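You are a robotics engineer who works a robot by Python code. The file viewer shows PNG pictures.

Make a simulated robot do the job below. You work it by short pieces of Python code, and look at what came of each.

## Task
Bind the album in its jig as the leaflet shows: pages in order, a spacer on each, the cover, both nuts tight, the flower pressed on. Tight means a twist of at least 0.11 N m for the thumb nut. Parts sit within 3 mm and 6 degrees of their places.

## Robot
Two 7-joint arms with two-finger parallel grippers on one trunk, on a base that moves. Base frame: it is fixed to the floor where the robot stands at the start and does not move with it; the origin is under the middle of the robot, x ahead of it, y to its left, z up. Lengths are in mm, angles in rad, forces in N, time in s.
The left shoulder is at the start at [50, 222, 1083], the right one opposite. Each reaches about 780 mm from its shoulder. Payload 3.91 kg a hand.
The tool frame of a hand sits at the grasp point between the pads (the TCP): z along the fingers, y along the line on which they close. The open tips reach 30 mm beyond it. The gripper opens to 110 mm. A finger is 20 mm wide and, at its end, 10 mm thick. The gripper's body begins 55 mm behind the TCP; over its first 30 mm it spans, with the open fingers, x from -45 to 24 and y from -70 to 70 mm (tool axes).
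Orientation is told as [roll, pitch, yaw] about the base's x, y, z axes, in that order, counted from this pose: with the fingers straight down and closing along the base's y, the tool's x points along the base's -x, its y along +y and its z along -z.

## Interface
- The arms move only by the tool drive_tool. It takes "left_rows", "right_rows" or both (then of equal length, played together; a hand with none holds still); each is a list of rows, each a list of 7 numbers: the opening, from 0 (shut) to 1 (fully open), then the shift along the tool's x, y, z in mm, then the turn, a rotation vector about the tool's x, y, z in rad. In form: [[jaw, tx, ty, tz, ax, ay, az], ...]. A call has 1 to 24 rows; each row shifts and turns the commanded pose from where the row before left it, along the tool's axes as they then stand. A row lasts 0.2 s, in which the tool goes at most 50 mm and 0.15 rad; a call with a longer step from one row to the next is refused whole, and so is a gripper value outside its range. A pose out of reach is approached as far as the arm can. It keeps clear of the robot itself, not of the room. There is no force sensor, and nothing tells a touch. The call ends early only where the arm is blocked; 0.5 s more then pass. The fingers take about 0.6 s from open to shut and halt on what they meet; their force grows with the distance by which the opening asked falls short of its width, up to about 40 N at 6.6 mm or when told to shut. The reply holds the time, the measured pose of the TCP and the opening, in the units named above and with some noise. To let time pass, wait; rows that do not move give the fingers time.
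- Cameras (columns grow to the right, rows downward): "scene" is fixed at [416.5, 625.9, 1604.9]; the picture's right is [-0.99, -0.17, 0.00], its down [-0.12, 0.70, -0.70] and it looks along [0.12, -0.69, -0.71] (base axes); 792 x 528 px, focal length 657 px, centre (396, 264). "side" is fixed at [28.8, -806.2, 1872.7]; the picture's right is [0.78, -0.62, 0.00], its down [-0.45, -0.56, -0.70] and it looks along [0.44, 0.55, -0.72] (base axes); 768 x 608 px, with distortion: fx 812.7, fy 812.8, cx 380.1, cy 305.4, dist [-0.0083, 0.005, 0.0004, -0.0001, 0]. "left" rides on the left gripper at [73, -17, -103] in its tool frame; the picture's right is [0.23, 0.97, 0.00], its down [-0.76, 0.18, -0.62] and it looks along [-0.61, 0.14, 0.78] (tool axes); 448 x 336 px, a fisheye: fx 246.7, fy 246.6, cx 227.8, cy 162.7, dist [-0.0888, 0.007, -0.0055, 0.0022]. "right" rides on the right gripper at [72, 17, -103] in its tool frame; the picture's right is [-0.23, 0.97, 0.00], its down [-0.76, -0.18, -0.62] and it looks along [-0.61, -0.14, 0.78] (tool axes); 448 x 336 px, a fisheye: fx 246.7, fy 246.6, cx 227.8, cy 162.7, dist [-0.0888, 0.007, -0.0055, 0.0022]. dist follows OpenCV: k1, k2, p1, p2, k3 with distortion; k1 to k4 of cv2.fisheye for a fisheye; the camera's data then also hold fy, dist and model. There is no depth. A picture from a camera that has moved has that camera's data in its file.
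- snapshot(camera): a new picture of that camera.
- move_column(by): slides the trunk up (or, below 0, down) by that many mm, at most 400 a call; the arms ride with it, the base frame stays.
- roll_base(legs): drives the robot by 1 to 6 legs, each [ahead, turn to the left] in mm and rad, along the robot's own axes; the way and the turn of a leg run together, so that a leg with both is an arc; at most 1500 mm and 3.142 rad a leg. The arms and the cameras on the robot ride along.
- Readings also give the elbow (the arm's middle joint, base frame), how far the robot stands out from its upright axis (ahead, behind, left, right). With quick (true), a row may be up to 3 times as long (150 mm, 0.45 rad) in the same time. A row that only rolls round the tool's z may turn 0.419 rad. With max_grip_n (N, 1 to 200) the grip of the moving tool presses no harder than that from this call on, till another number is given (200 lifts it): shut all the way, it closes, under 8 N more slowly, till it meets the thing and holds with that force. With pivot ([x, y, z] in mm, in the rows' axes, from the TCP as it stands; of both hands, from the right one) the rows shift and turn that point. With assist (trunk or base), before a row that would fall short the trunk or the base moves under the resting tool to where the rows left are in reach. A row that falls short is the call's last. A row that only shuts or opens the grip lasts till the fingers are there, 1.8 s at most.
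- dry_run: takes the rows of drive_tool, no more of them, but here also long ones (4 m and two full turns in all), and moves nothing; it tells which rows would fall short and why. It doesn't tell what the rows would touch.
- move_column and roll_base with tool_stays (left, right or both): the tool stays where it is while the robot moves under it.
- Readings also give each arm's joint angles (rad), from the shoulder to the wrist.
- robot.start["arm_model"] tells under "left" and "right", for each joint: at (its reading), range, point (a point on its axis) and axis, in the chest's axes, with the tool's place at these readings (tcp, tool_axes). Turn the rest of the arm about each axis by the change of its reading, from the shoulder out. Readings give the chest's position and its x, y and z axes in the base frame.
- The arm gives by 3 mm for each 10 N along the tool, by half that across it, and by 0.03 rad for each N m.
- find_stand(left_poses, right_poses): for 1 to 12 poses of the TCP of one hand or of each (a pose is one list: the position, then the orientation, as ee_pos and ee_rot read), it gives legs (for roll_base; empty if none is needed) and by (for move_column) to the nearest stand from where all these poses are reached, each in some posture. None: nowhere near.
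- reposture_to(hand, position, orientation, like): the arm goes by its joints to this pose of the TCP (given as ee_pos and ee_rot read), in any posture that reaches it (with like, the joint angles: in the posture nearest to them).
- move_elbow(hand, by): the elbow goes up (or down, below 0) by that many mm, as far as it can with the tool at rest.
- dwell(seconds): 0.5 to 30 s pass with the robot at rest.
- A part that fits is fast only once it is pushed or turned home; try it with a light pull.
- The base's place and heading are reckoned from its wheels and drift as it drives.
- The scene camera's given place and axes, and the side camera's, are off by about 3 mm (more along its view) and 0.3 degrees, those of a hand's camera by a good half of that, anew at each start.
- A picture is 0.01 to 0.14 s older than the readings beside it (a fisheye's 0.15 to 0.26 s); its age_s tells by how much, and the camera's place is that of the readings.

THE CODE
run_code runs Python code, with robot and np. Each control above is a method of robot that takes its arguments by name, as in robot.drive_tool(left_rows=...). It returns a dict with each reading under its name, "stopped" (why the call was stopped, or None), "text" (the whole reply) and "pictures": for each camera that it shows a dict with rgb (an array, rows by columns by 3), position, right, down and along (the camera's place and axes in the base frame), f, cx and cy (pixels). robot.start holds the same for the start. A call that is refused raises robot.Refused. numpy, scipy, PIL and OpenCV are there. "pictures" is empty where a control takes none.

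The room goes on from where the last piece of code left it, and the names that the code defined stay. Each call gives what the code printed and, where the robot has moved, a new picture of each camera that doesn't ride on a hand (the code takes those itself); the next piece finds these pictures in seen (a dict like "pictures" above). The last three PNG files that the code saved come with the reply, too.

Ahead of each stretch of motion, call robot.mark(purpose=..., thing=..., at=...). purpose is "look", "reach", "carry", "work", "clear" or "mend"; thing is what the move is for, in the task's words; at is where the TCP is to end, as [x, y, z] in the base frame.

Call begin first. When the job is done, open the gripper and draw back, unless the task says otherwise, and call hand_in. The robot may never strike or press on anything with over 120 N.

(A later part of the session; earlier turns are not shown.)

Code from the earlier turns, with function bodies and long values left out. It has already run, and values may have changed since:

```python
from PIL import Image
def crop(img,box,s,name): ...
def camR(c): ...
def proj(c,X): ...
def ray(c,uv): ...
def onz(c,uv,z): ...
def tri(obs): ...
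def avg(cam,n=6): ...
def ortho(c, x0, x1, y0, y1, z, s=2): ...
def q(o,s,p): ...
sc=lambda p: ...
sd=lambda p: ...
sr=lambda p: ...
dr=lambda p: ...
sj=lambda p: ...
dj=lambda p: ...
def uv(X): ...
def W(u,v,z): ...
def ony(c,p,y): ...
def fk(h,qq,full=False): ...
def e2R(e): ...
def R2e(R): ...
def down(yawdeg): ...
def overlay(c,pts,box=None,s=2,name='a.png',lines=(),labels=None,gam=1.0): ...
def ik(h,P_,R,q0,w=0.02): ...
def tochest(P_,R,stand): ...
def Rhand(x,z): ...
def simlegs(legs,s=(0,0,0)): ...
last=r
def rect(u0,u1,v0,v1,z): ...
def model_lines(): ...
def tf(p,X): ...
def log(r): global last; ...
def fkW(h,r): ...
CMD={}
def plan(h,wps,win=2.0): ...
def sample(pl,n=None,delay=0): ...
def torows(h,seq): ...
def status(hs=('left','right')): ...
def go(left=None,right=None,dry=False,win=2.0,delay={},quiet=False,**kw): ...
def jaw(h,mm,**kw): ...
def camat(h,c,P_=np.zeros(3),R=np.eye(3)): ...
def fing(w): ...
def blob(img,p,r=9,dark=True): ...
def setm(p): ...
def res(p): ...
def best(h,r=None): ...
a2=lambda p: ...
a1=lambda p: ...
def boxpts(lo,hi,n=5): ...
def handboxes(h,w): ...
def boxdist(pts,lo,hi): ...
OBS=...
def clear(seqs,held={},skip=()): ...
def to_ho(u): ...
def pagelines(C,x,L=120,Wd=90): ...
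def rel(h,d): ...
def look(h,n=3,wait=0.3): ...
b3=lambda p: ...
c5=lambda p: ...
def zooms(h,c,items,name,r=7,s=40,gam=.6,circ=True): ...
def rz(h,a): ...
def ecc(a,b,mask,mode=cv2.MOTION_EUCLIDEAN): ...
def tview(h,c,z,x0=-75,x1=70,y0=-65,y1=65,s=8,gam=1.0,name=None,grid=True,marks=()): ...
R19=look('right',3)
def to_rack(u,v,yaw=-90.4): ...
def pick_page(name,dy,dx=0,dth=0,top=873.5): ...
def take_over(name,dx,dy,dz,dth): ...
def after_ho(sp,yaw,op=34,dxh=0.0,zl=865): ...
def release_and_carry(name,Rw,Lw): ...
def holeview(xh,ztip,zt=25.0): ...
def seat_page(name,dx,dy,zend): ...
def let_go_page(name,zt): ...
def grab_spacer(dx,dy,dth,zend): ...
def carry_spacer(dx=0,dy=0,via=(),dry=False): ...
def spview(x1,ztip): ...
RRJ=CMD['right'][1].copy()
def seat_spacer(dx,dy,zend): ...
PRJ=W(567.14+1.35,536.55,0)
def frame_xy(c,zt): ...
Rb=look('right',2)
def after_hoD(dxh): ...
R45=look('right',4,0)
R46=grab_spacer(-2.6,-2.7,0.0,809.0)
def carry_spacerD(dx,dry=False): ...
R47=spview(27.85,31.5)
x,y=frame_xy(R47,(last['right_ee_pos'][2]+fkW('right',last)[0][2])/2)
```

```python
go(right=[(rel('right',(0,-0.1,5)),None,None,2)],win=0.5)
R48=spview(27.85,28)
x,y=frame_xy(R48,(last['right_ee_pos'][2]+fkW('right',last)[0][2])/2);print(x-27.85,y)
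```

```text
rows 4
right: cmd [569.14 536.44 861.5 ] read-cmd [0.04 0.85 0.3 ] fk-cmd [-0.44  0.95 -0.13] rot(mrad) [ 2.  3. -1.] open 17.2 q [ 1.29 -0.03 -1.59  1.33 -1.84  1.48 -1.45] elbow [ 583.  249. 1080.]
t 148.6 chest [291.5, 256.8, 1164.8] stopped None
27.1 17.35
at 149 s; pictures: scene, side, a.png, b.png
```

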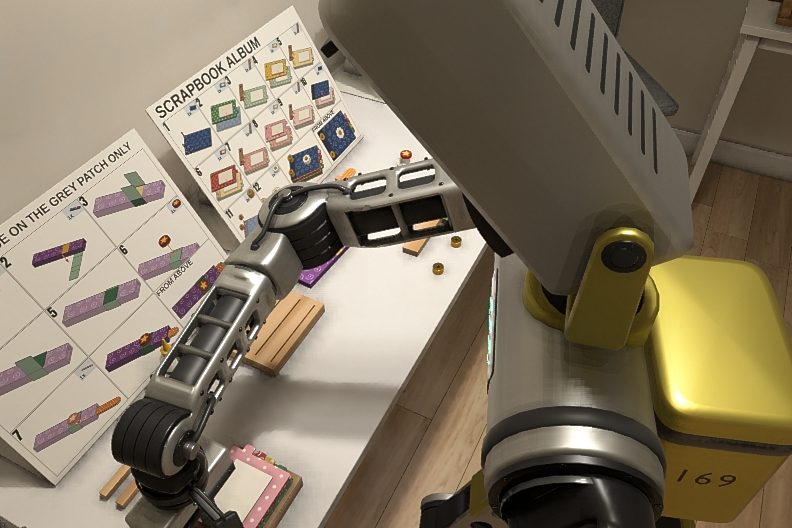

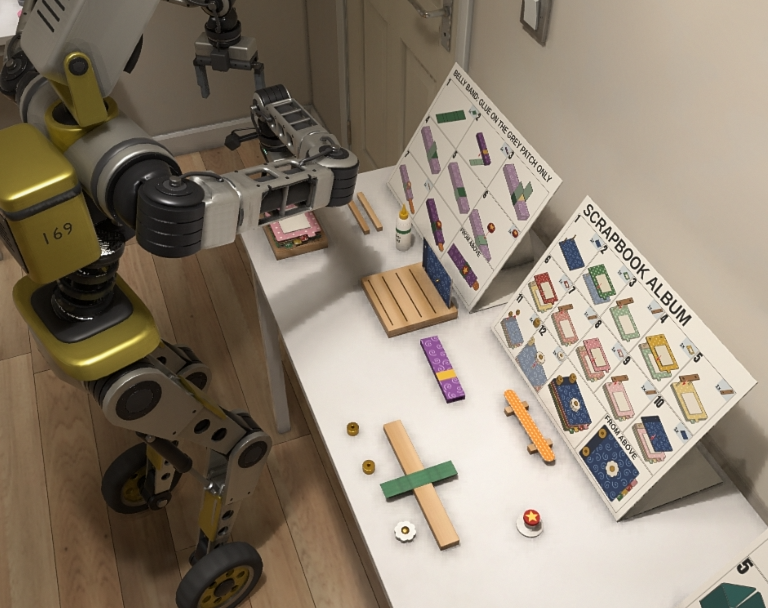

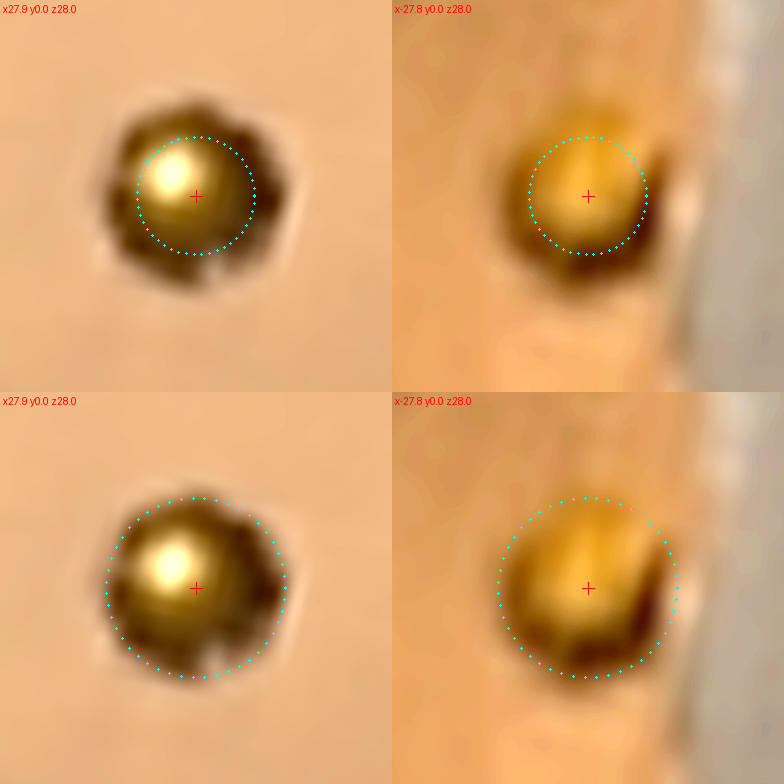

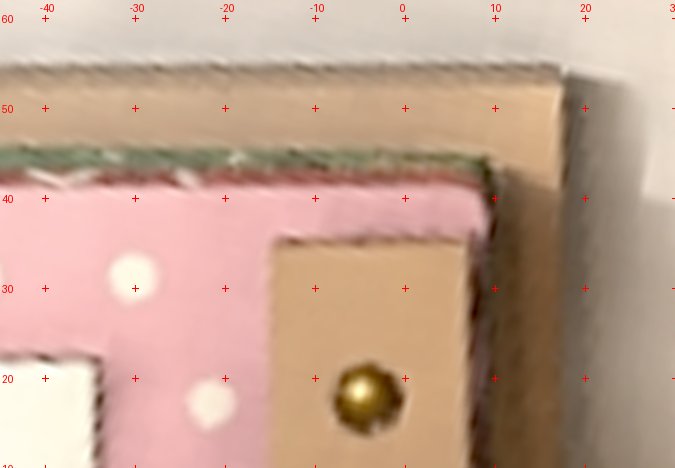

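```python
p=rel('right',(0.1,-0.55,0))
go(right=[(np.r_[p[:2],858],None,None,3),(np.r_[p[:2],850.8],None,None,3)],win=0.8)
R49=look('right',3)
x,y=frame_xy(R49,(last['right_ee_pos'][2]+fkW('right',last)[0][2])/2);print(x-27.85,y)
tview('right',R49,28,-60,60,-45,30,8,.8,'a.png')
```

```text
rows 5
right: cmd [569.03 535.89 850.8 ] read-cmd [0.1  0.54 4.9 ] fk-cmd [0.   0.12 2.69] rot(mrad) [ 3.  1. -4.] open 17.2 q [ 1.27 -0.03 -1.61  1.32 -1.85  1.47 -1.45] elbow [ 582.  247. 1080.]
t 149.9 chest [290.9, 256.6, 1165.0] stopped None
26.799999999999997 17.95
at 150 s; pictures: scene, side, a.png
```

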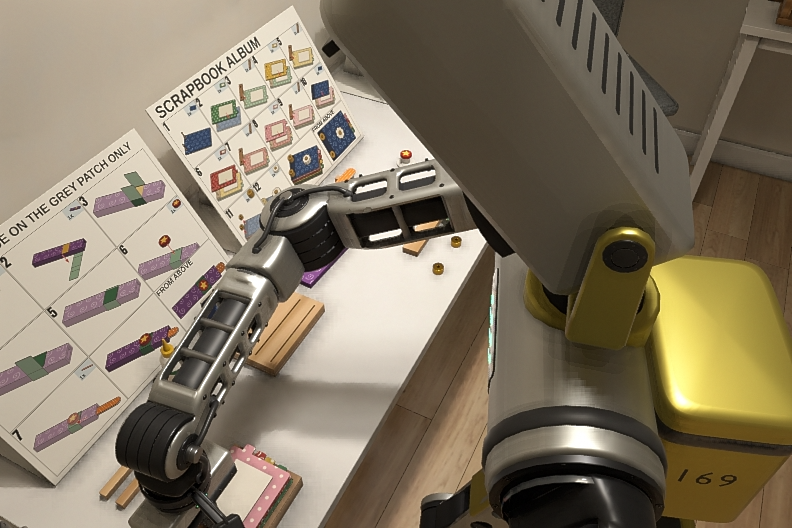

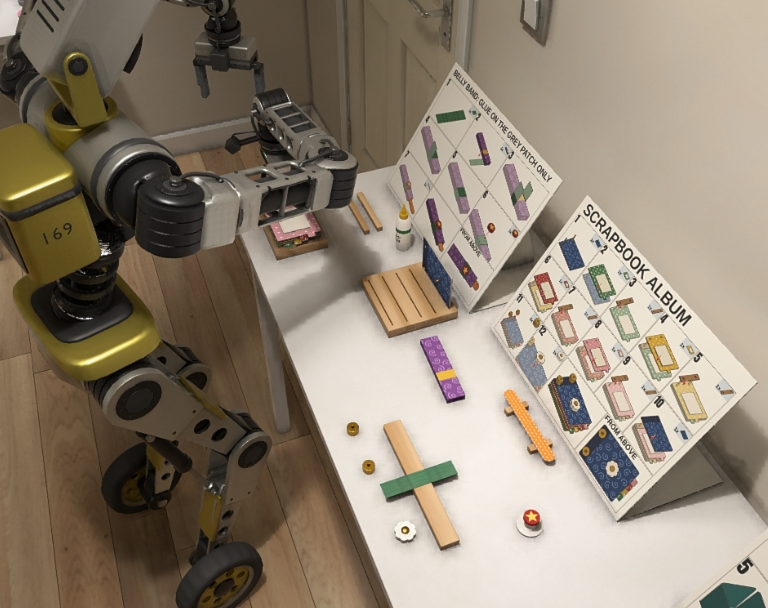

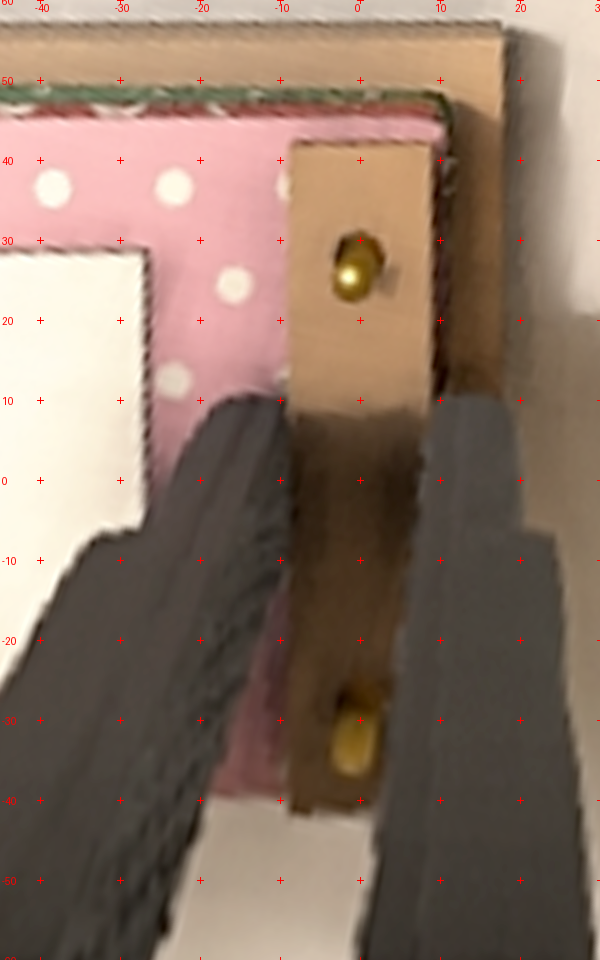

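```python
robot.mark(purpose='mend',thing='spacer',at=[float(x) for x in W(569.8,536,851)])
go(right=[(rel('right',(-0.4,0,-2.0)),None,None,2.5),(rel('right',(-1.5,0,-2.0)),None,None,0.5)],win=0.3)
R50=look('right',3)
x,y=frame_xy(R50,(last['right_ee_pos'][2]+fkW('right',last)[0][2])/2);print(x-27.85,y)
Image.fromarray(np.hstack([tview('right',c,28,-45,50,-22,22,10,.8) for c in (R49,R50)])).save('a.png')
```

```text
rows 4
right: cmd [570.53 535.88 852.8 ] read-cmd [-1.21  0.62  3.1 ] fk-cmd [-2.16  0.47  0.68] rot(mrad) [ 3.  5. -0.] open 17.2 q [ 1.27 -0.03 -1.61  1.32 -1.85  1.47 -1.45] elbow [ 582.  247. 1080.]
t 150.8 chest [291.1, 256.8, 1164.8] stopped None
26.9 17.85
at 151 s; pictures: scene, side, a.png
```

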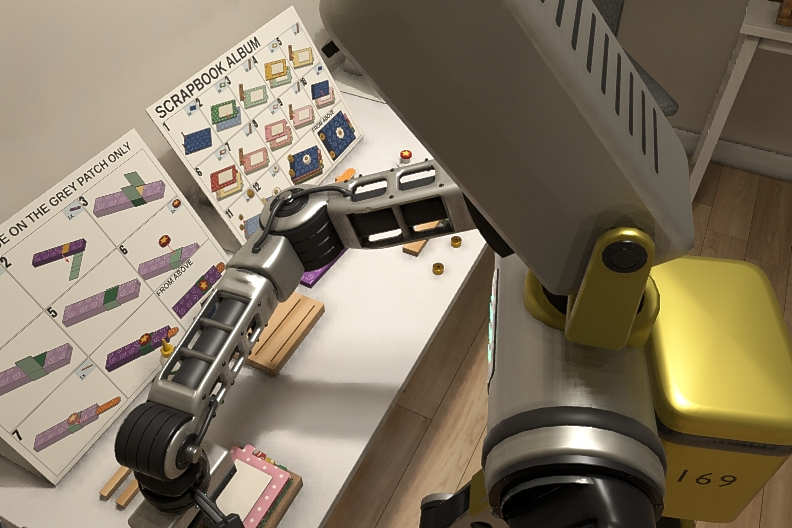

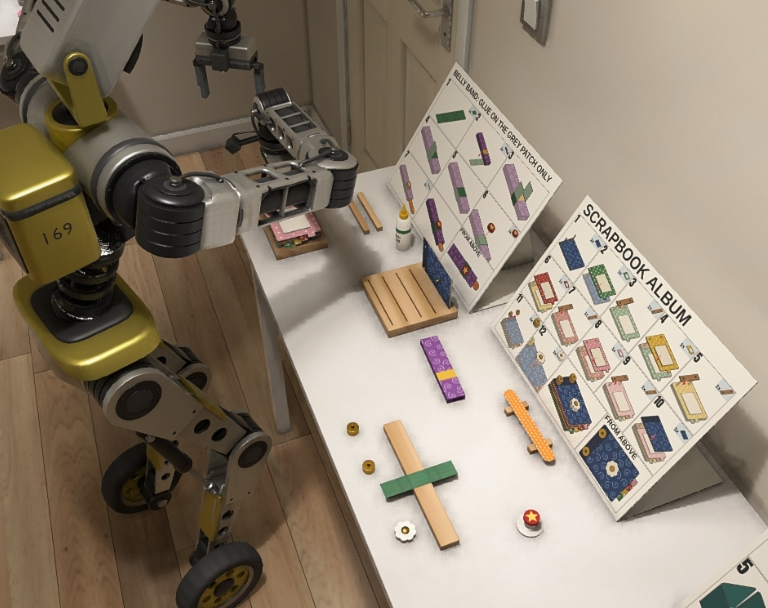

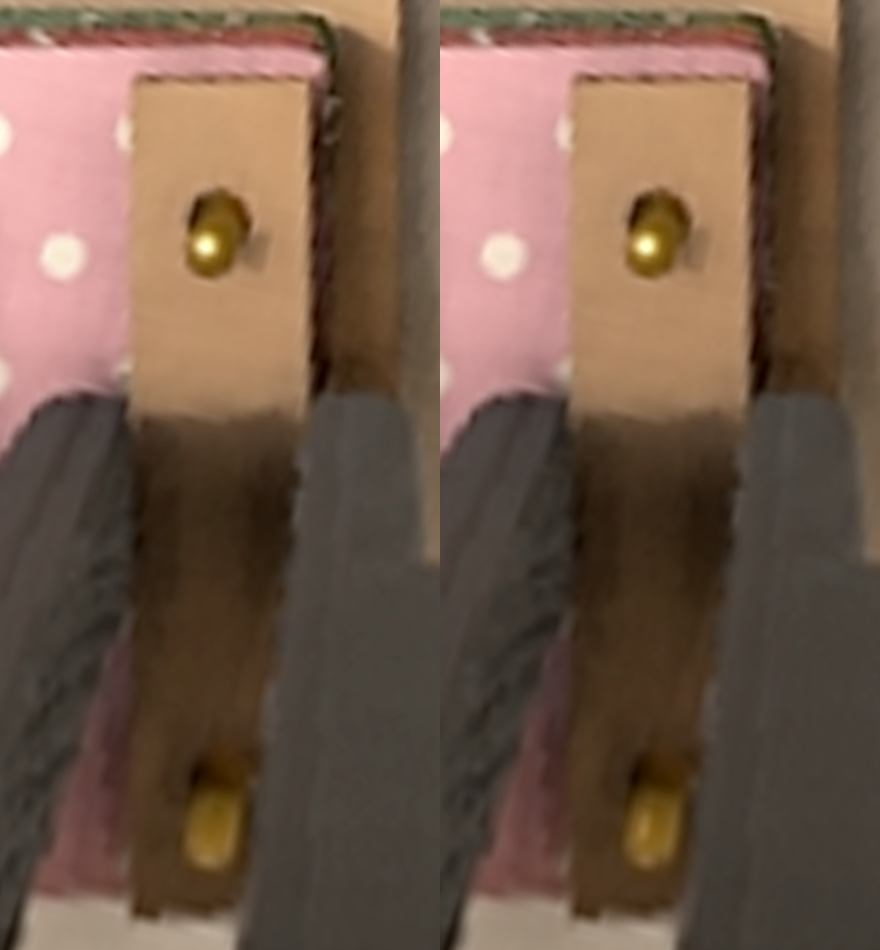

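```python
go(right=[(rel('right',(1.5,0.1,0.2)),None,None,1.5),(rel('right',(2.8,0.4,0.6)),None,None,0.5)],win=0.3)
R51=look('right',3)
x,y=frame_xy(R51,(last['right_ee_pos'][2]+fkW('right',last)[0][2])/2);print(x-27.85,y)
Image.fromarray(np.hstack([tview('right',c,28,-45,50,-22,22,10,.8) for c in (R50,R51)])).save('a.png')
```

```text
rows 5
right: cmd [567.74 536.31 852.2 ] read-cmd [1.33 0.32 3.6 ] fk-cmd [1.3  0.21 1.83] rot(mrad) [ 4.  2. -2.] open 17.2 q [ 1.28 -0.03 -1.61  1.32 -1.85  1.47 -1.45] elbow [ 582.  247. 1080.]
t 151.9 chest [291.4, 256.7, 1164.8] stopped None
26.799999999999997 17.75
at 152 s; pictures: scene, side, a.png
```

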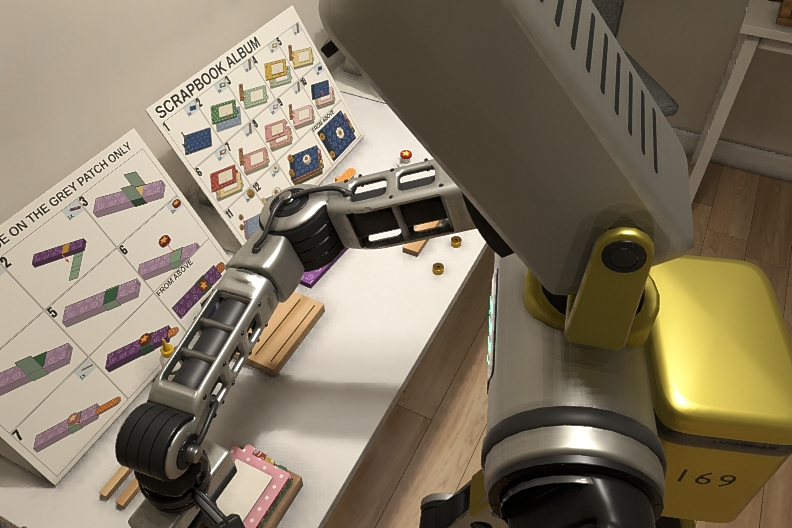

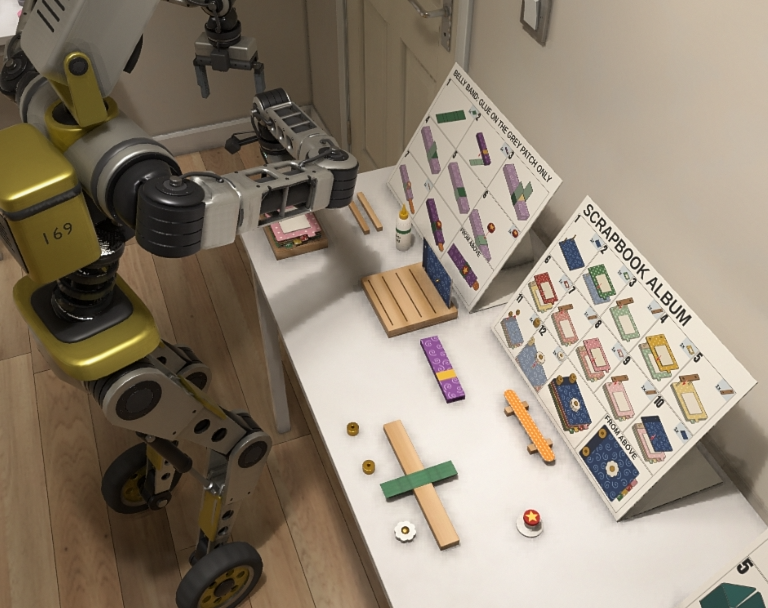

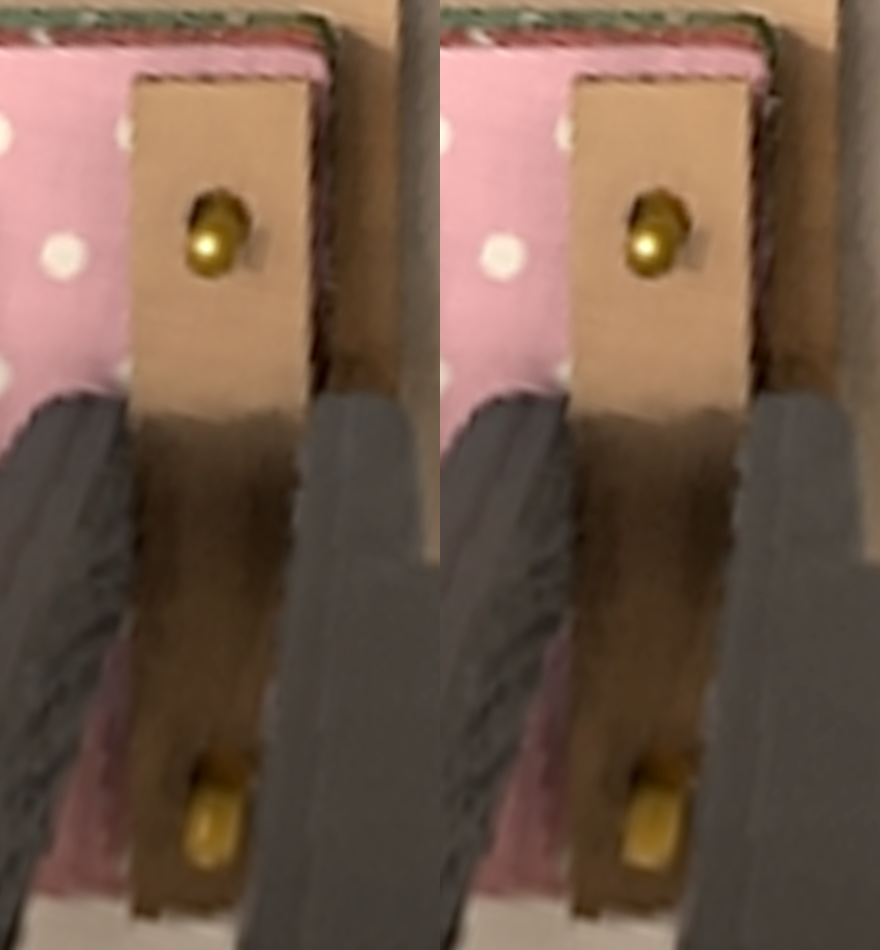

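```python
robot.mark(purpose='clear',thing='spacer',at=[float(x) for x in CMD['right'][0]])
jaw('right',25)
R52=look('right',3)
Image.fromarray(np.hstack([tview('right',c,28,-60,60,-45,30,8,.8) for c in (R51,R52)])).save('a.png')
```

```text
right: cmd [567.74 536.31 852.2 ] read-cmd [-0.83  2.27  2.8 ] fk-cmd [-0.69  1.42  0.9 ] rot(mrad) [ 2.  2. -2.] open 25.2 q [ 1.27 -0.03 -1.61  1.32 -1.85  1.47 -1.44] elbow [ 579.  250. 1076.]
t 152.5 chest [291.4, 256.8, 1164.8] stopped None
at 153 s; pictures: scene, side, a.png
```

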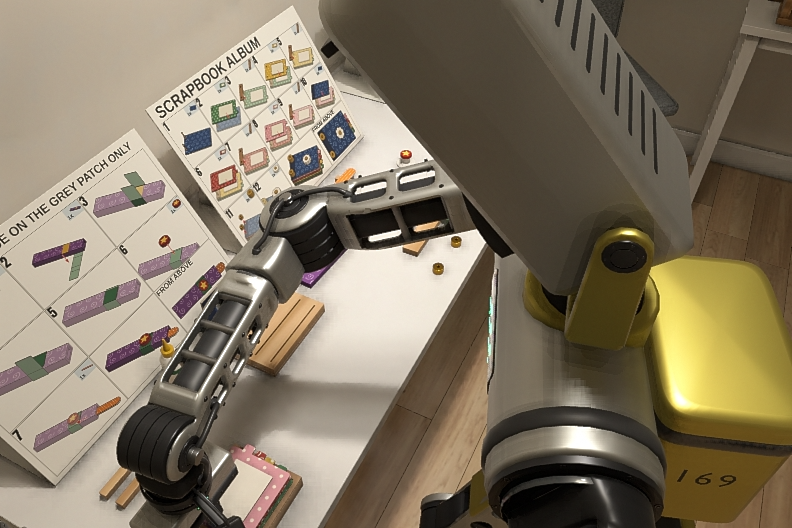

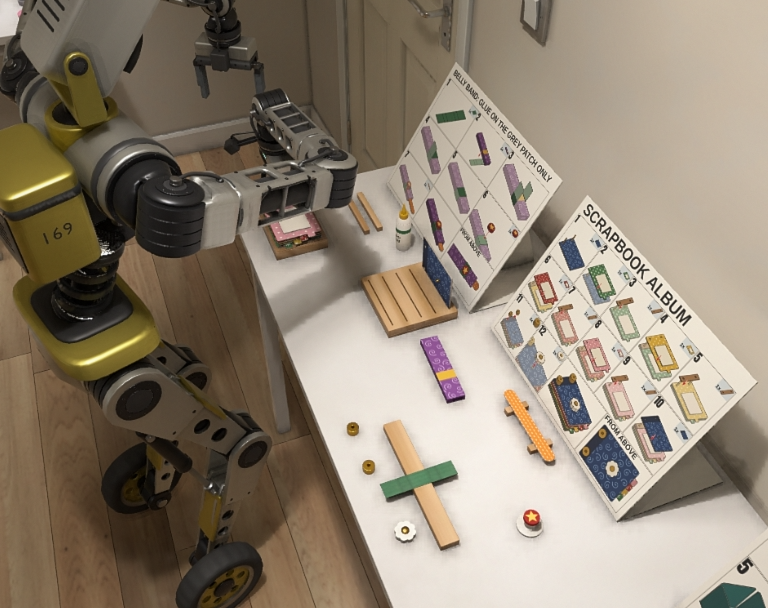

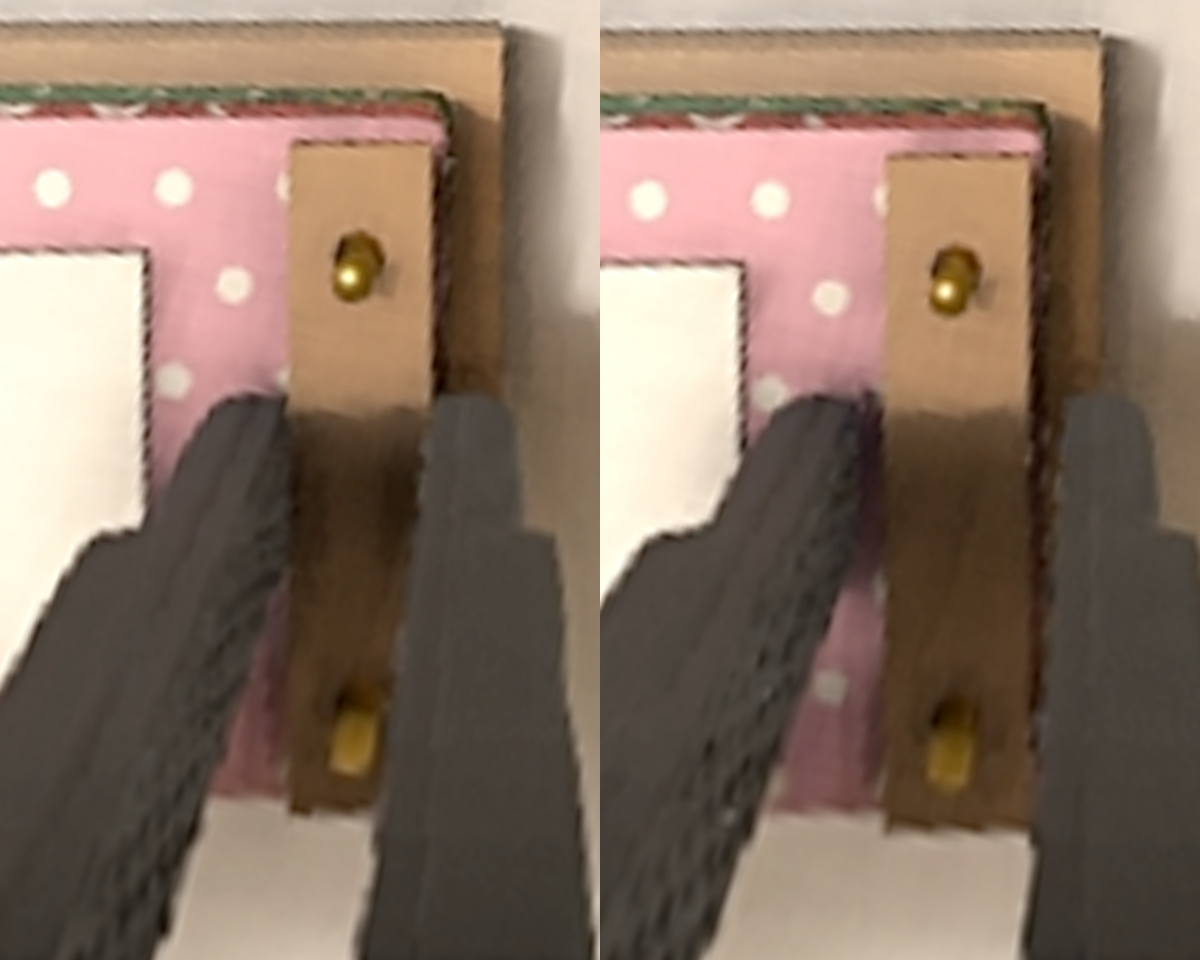

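```python
robot.mark(purpose='mend',thing='spacer',at=[float(x) for x in W(569.5,536.3,851)])
jaw('right',0,max_grip_n=20)
def zread(): return (last['right_ee_pos'][2]+fkW('right',last)[0][2])/2
R53=look('right',3); print(frame_xy(R53,zread()),zread())
go(right=[(rel('right',(-1.6,0,0)),None,None,0.6)],win=0.3)
R54=look('right',3); print(frame_xy(R54,zread()),zread())
Image.fromarray(np.hstack([tview('right',c,28,-45,50,-22,22,10,.8) for c in (R52,R53,R54)])).save('a.png')
```

```text
right: cmd [567.74 536.31 852.2 ] read-cmd [-0.77  2.08  2.9 ] fk-cmd [-0.47  0.86  0.87] rot(mrad) [ 2.  2. -2.] open 17.0 q [ 1.27 -0.03 -1.61  1.32 -1.85  1.47 -1.44] elbow [ 584.  248. 1079.]
t 153.3 chest [291.4, 256.8, 1164.8] stopped None
(np.float64(53.25), np.float64(17.55)) 854.0869060009165
rows 3
right: cmd [569.34 536.29 852.2 ] read-cmd [0.18 0.58 1.4 ] fk-cmd [-0.7  -0.19 -0.9 ] rot(mrad) [ 2.  2. -2.] open 17.0 q [ 1.27 -0.03 -1.61  1.32 -1.85  1.47 -1.45] elbow [ 584.  248. 1079.]
t 154.2 chest [291.4, 256.8, 1164.8] stopped None
(np.float64(53.95), np.float64(17.45)) 852.4505244021852
at 154 s; pictures: scene, side, a.png
```

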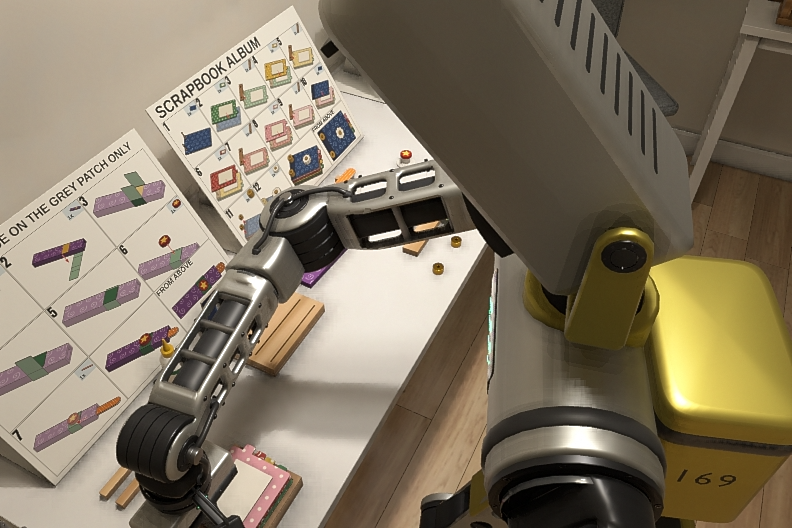

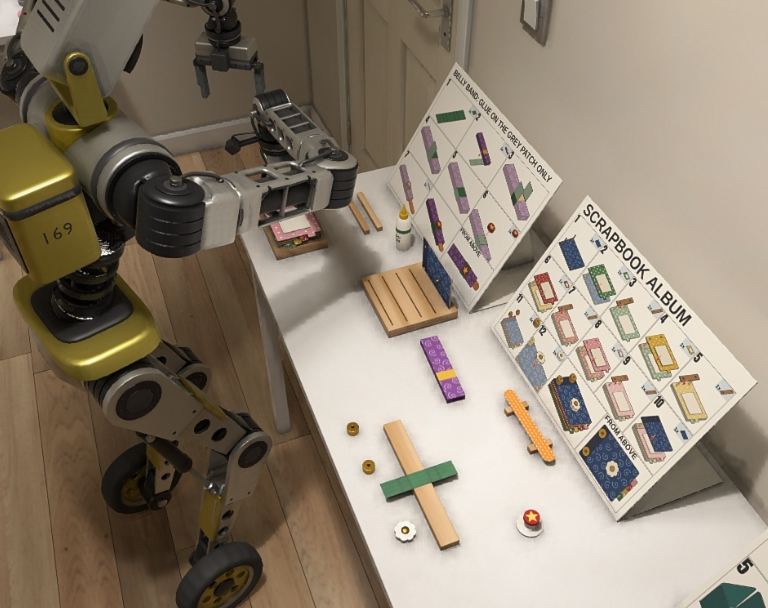

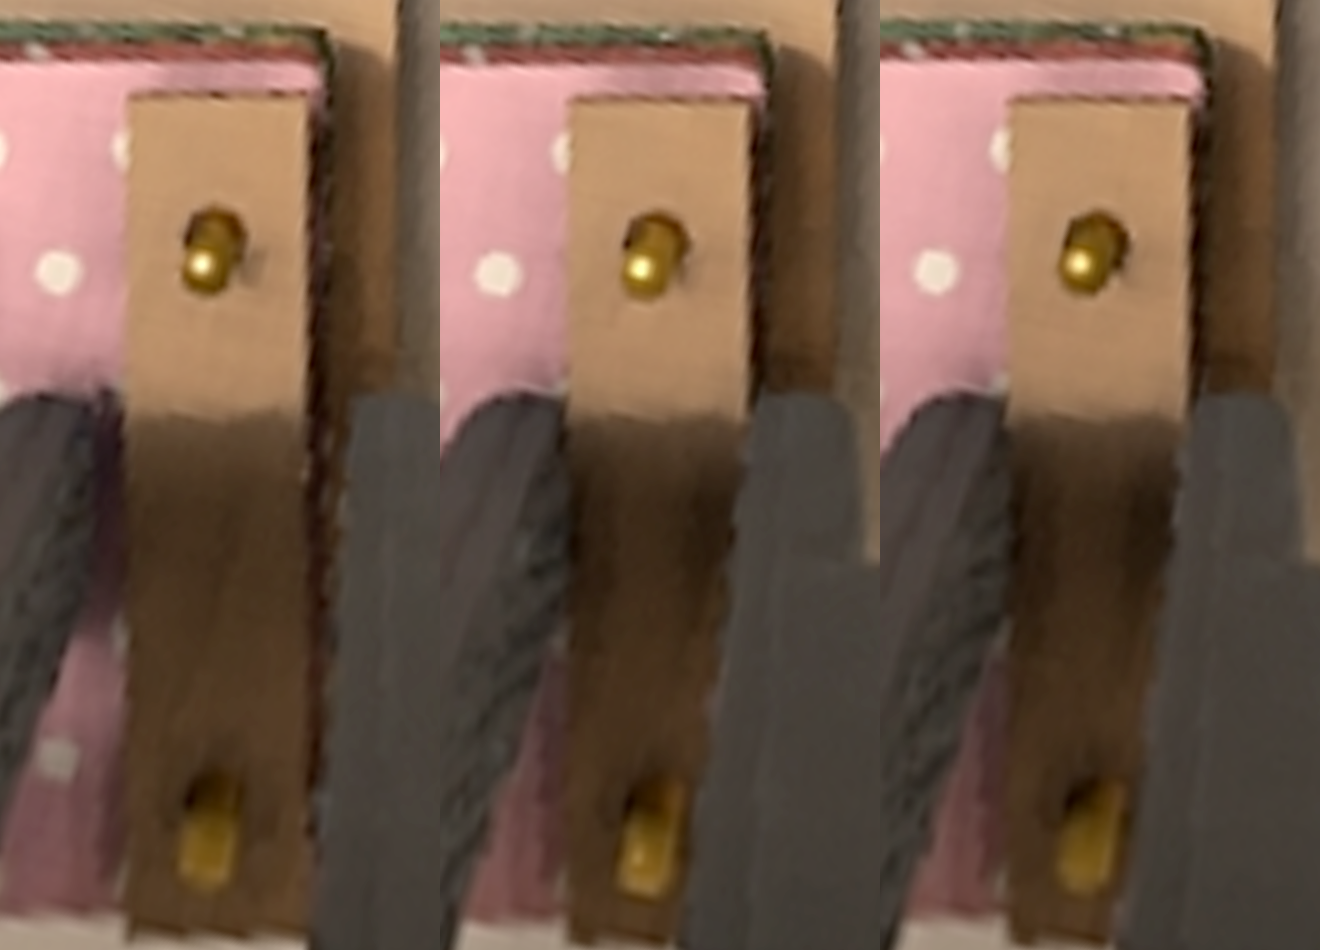

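```python
go(right=[(rel('right',(0.3,-0.3,3.0)),None,None,1.5)],win=0.4)
R55=look('right',3); print(frame_xy(R55,zread()),zread())
Image.fromarray(np.hstack([tview('right',c,28,-48,50,-22,22,10,.8) for c in (R53,R54,R55)])).save('a.png')
```

```text
rows 3
right: cmd [569.03 535.99 849.2 ] read-cmd [-0.21  1.08  1.4 ] fk-cmd [-1.19  0.47  0.45] rot(mrad) [ 2.  2. -2.] open 17.0 q [ 1.27 -0.03 -1.61  1.32 -1.85  1.46 -1.45] elbow [ 583.  250. 1077.]
t 155.0 chest [291.3, 256.8, 1164.8] stopped None
(np.float64(54.75), np.float64(18.05)) 850.1225498445863
at 155 s; pictures: scene, side, a.png
```

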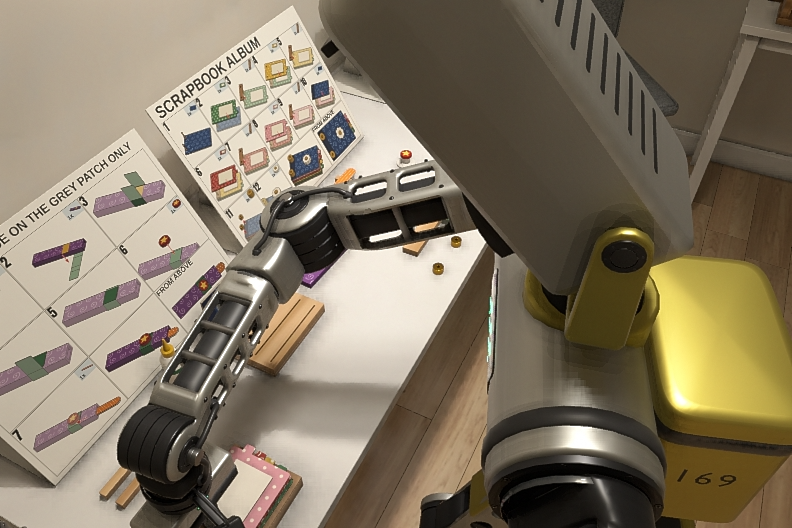

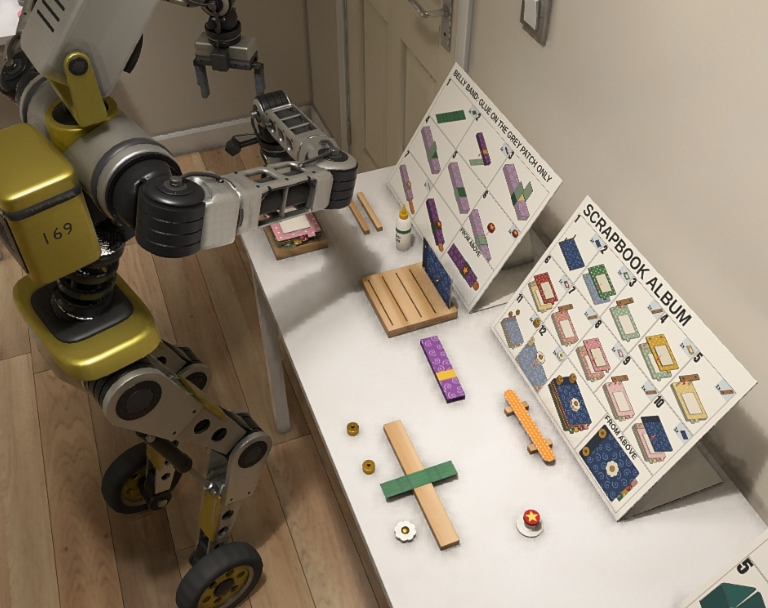

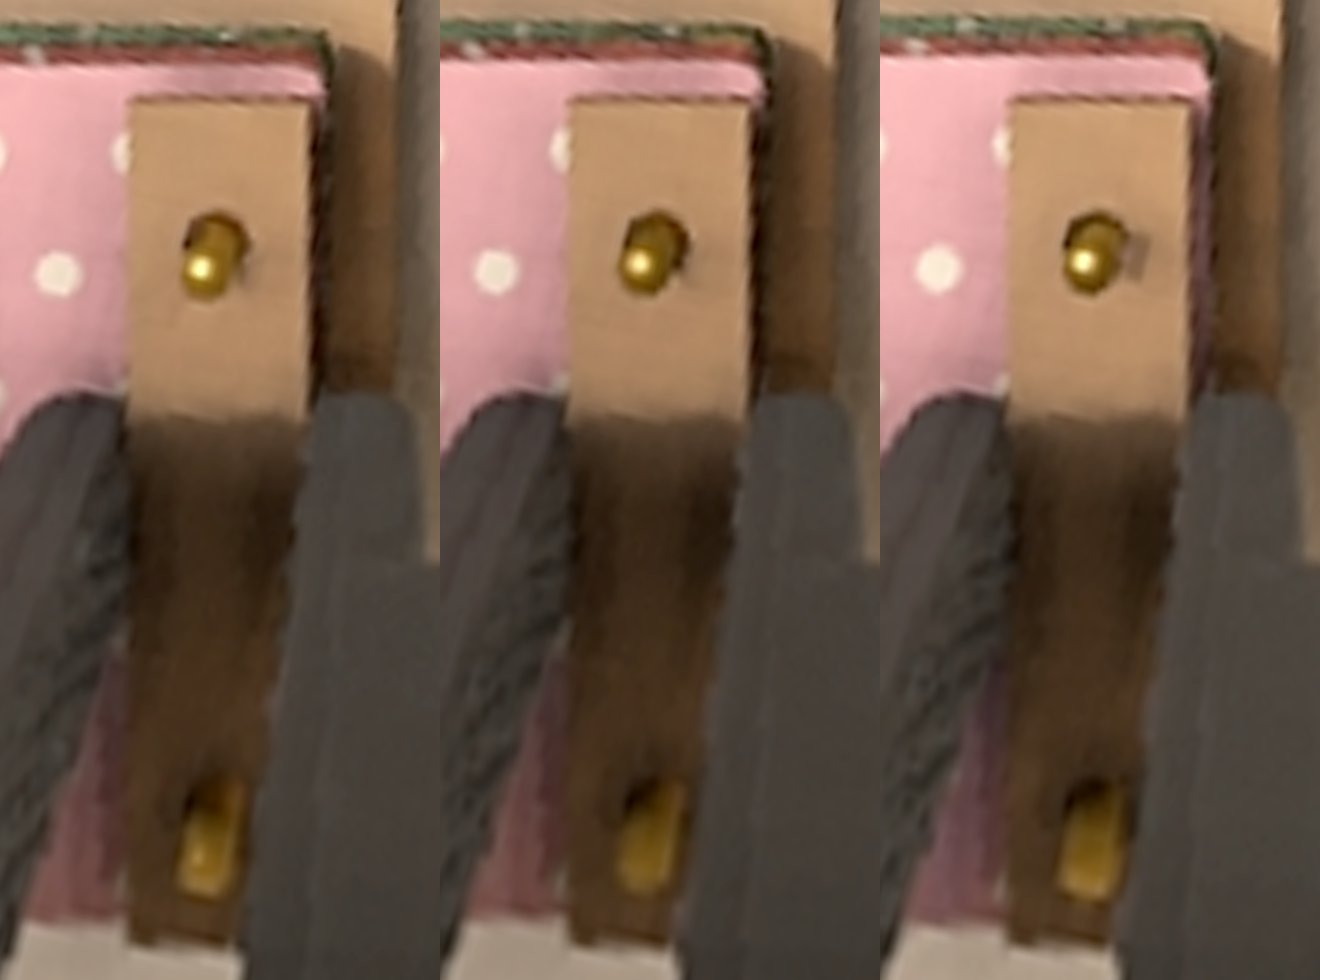

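```python
robot.mark(purpose='clear',thing='spacer',at=[float(x) for x in CMD['right'][0]])
jaw('right',25)
R56=look('right',4)
Image.fromarray(np.hstack([tview('right',c,28,-50,52,-22,22,9,.8) for c in (R19,Rb,R52,R56)])).save('a.png')
```

```text
right: cmd [569.03 535.99 849.2 ] read-cmd [-0.23  1.18  1.4 ] fk-cmd [-1.12  0.49  0.4 ] rot(mrad) [ 2.  2. -2.] open 24.8 q [ 1.27 -0.03 -1.61  1.32 -1.85  1.46 -1.45] elbow [ 583.  250. 1077.]
t 155.8 chest [291.4, 256.8, 1164.8] stopped None
at 156 s; pictures: scene, side, a.png
```

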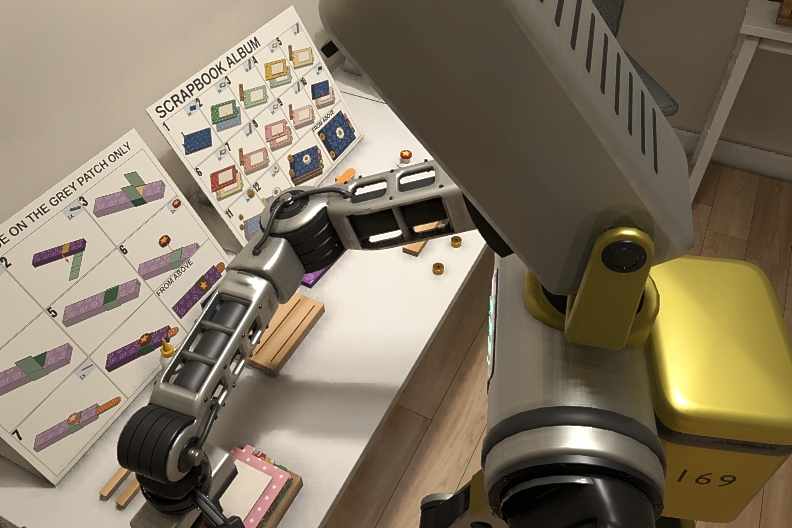

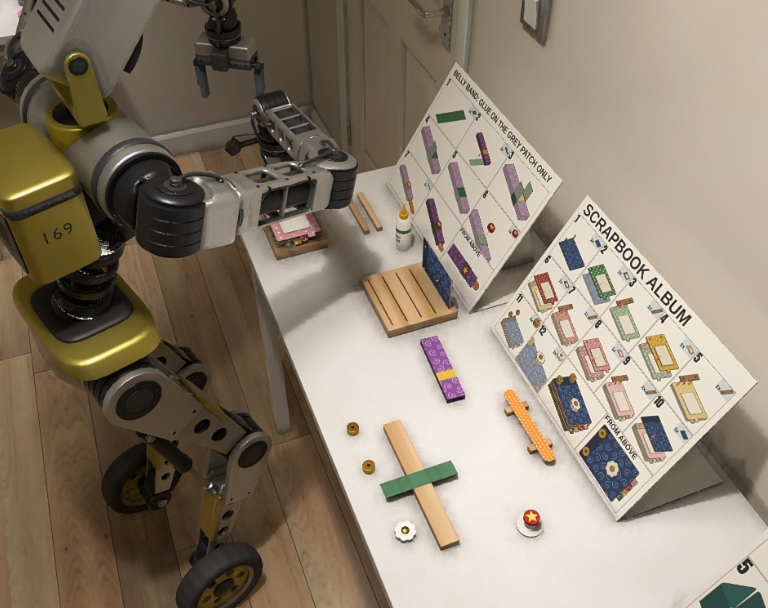

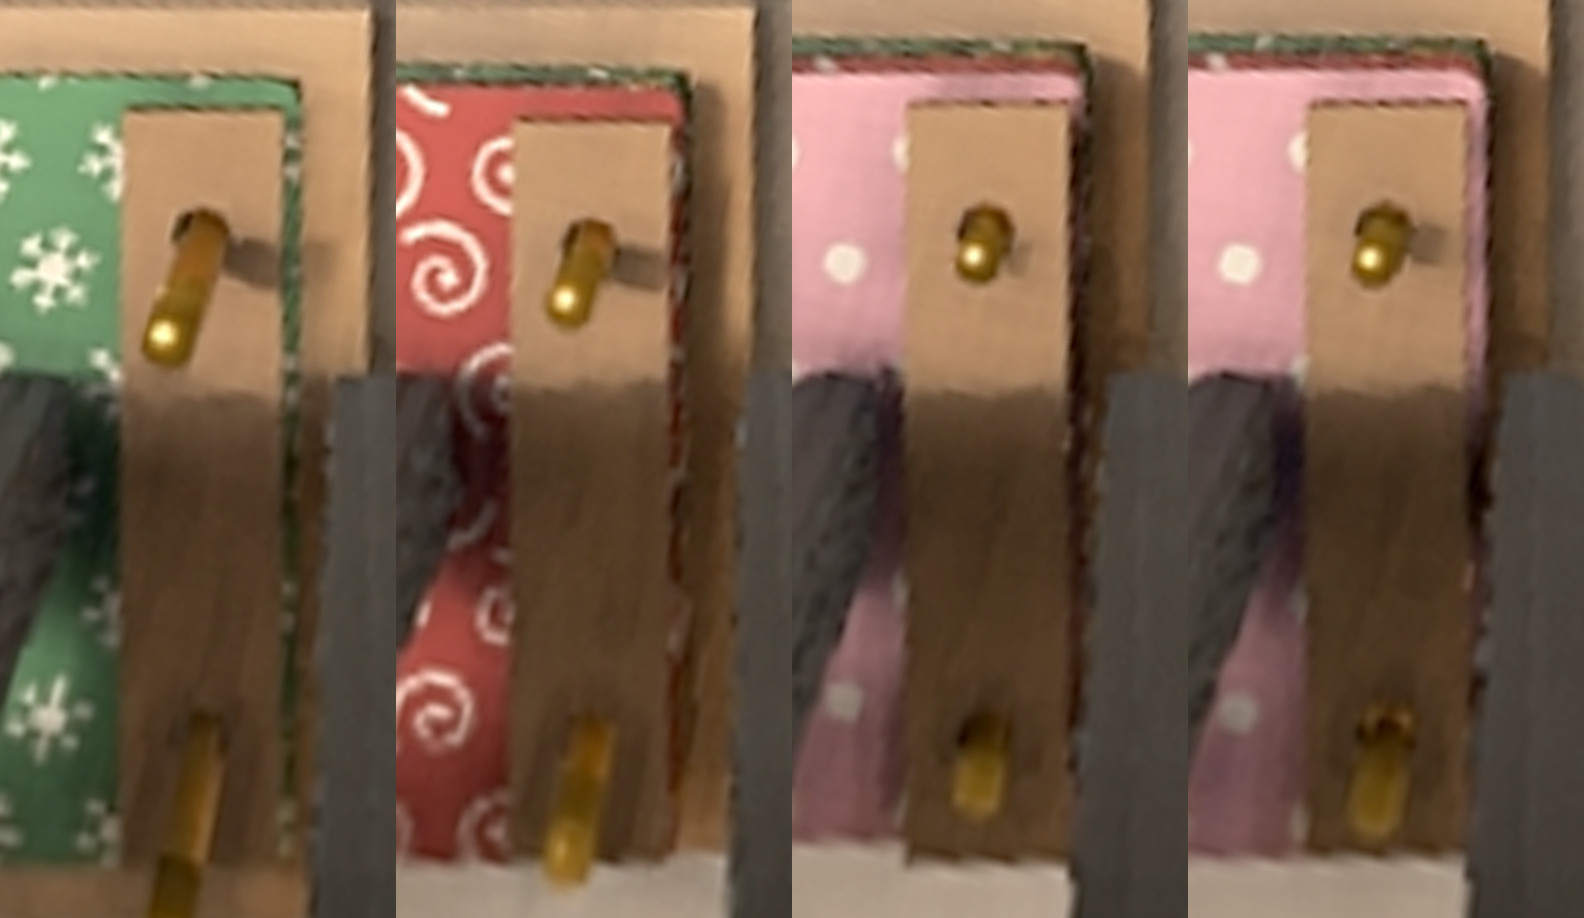

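```python
Rw,Lw=to_rack(766.5,191.5,-90.7)
sq=go(left=Lw,right=Rw,dry=True,delay={'left':6}); clear(sq,skip=('table','jig','posts'))
robot.mark(purpose='reach',thing='cover',at=[float(x) for x in W(766.5,191.5,889.5)])
go(left=Lw,right=Rw,delay={'left':6})
R57=look('right',3)
tview('right',R57,925-873.5,-60,90,-45,45,7,.8,'b.png')
```

```text
rows 16
every row is in reach
{('right', 'f-', 'cover'): (21, 15), ('right', 'f+', 'cover'): (21, 15)}
rows 16
left: cmd [ 566.61  478.56 1037.7 ] read-cmd [ 0.08  0.56 -1.  ] fk-cmd [ 0.82  1.74 -0.02] rot(mrad) [ 3.  1. -1.] open 108.9 q [ 2.05  0.31 -1.91  1.79 -1.15  1.32  1.46] elbow [ 404.  710. 1289.]
right: cmd [766.5 191.5 925. ] read-cmd [-0.79 -0.48  0.  ] fk-cmd [-0.12  1.    0.13] rot(mrad) [-1.  5.  1.] open 20.0 q [ 1.32  0.93 -1.36  1.52 -1.72  1.57 -0.67] elbow [ 568.  -22. 1120.]
t 159.5 chest [292.6, 258.4, 1163.3] stopped None
at 159 s; pictures: scene, side, b.png
```

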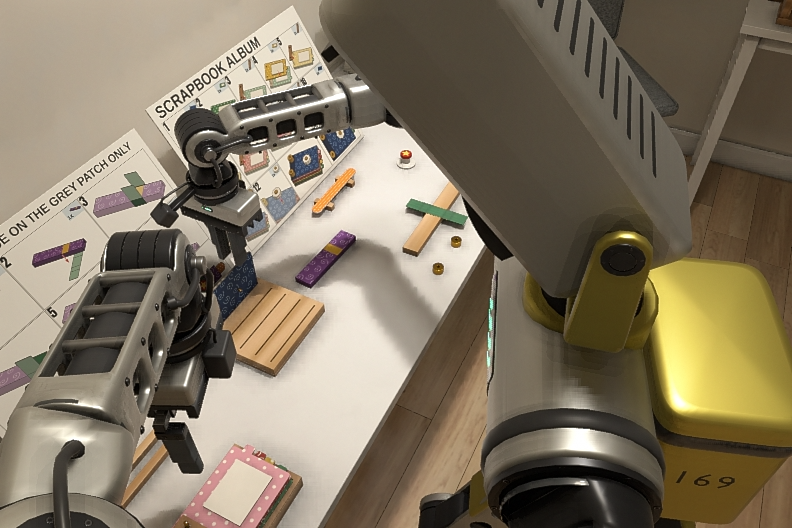

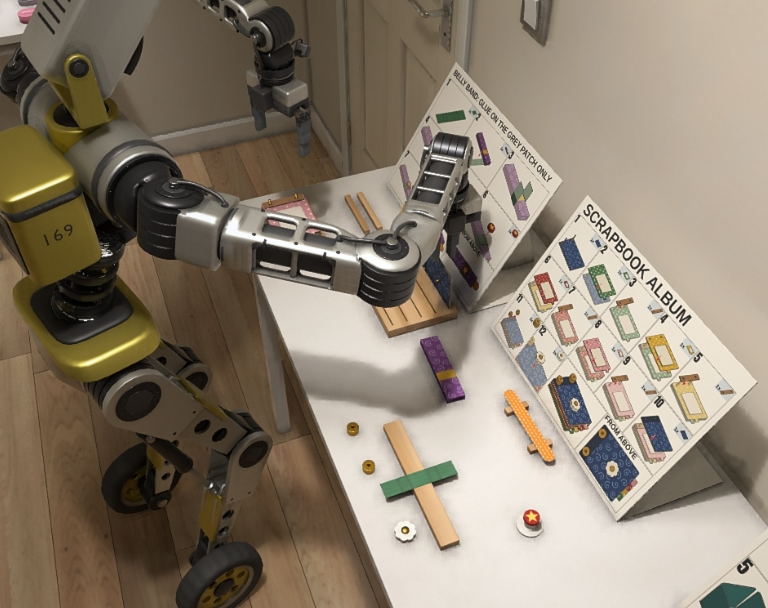

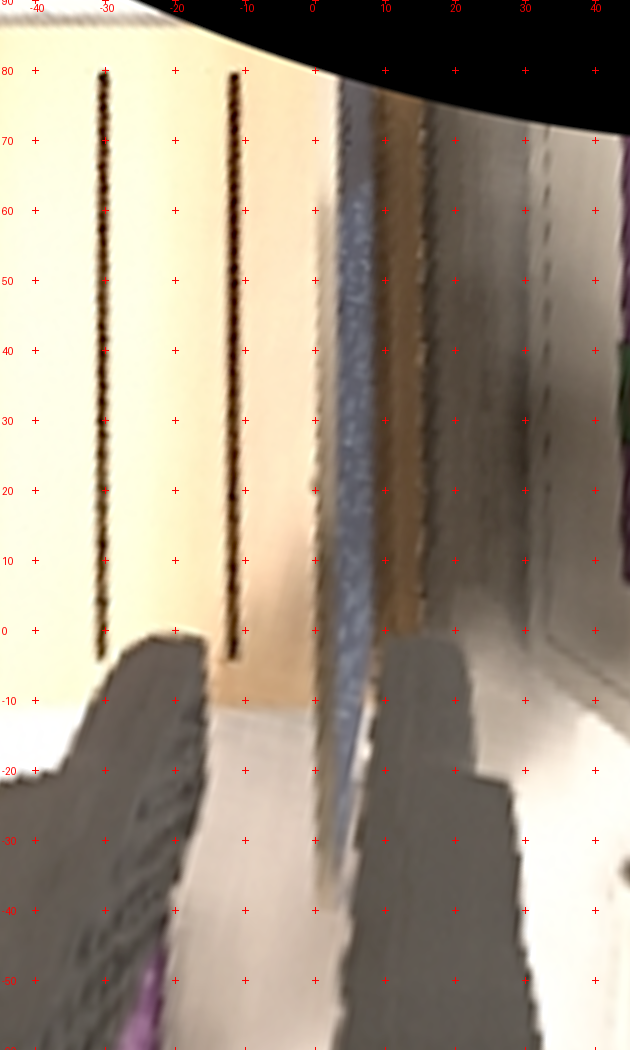

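```python
print(status())
from PIL import Image
s=robot.snapshot(camera='scene')['pictures']['scene']['rgb']; Image.fromarray(s).save('a.png')
s=robot.snapshot(camera='side')['pictures']['side']['rgb']; Image.fromarray(s).save('b.png')
s=robot.snapshot(camera='right')['pictures']['right']['rgb']; Image.fromarray(s).resize((896,672)).save('c.png')
```

```text
left: cmd [ 566.61  478.56 1037.7 ] read-cmd [ 0.08  0.56 -1.  ] fk-cmd [ 0.82  1.74 -0.02] rot(mrad) [ 3.  1. -1.] open 108.9 q [ 2.05  0.31 -1.91  1.79 -1.15  1.32  1.46] elbow [ 404.  710. 1289.]
right: cmd [766.5 191.5 925. ] read-cmd [-0.79 -0.48  0.  ] fk-cmd [-0.12  1.    0.13] rot(mrad) [-1.  5.  1.] open 20.0 q [ 1.32  0.93 -1.36  1.52 -1.72  1.57 -0.67] elbow [ 568.  -22. 1120.]
t 159.5 chest [292.6, 258.4, 1163.3] stopped None
None
at 159 s; pictures: a.png, b.png, c.png
```

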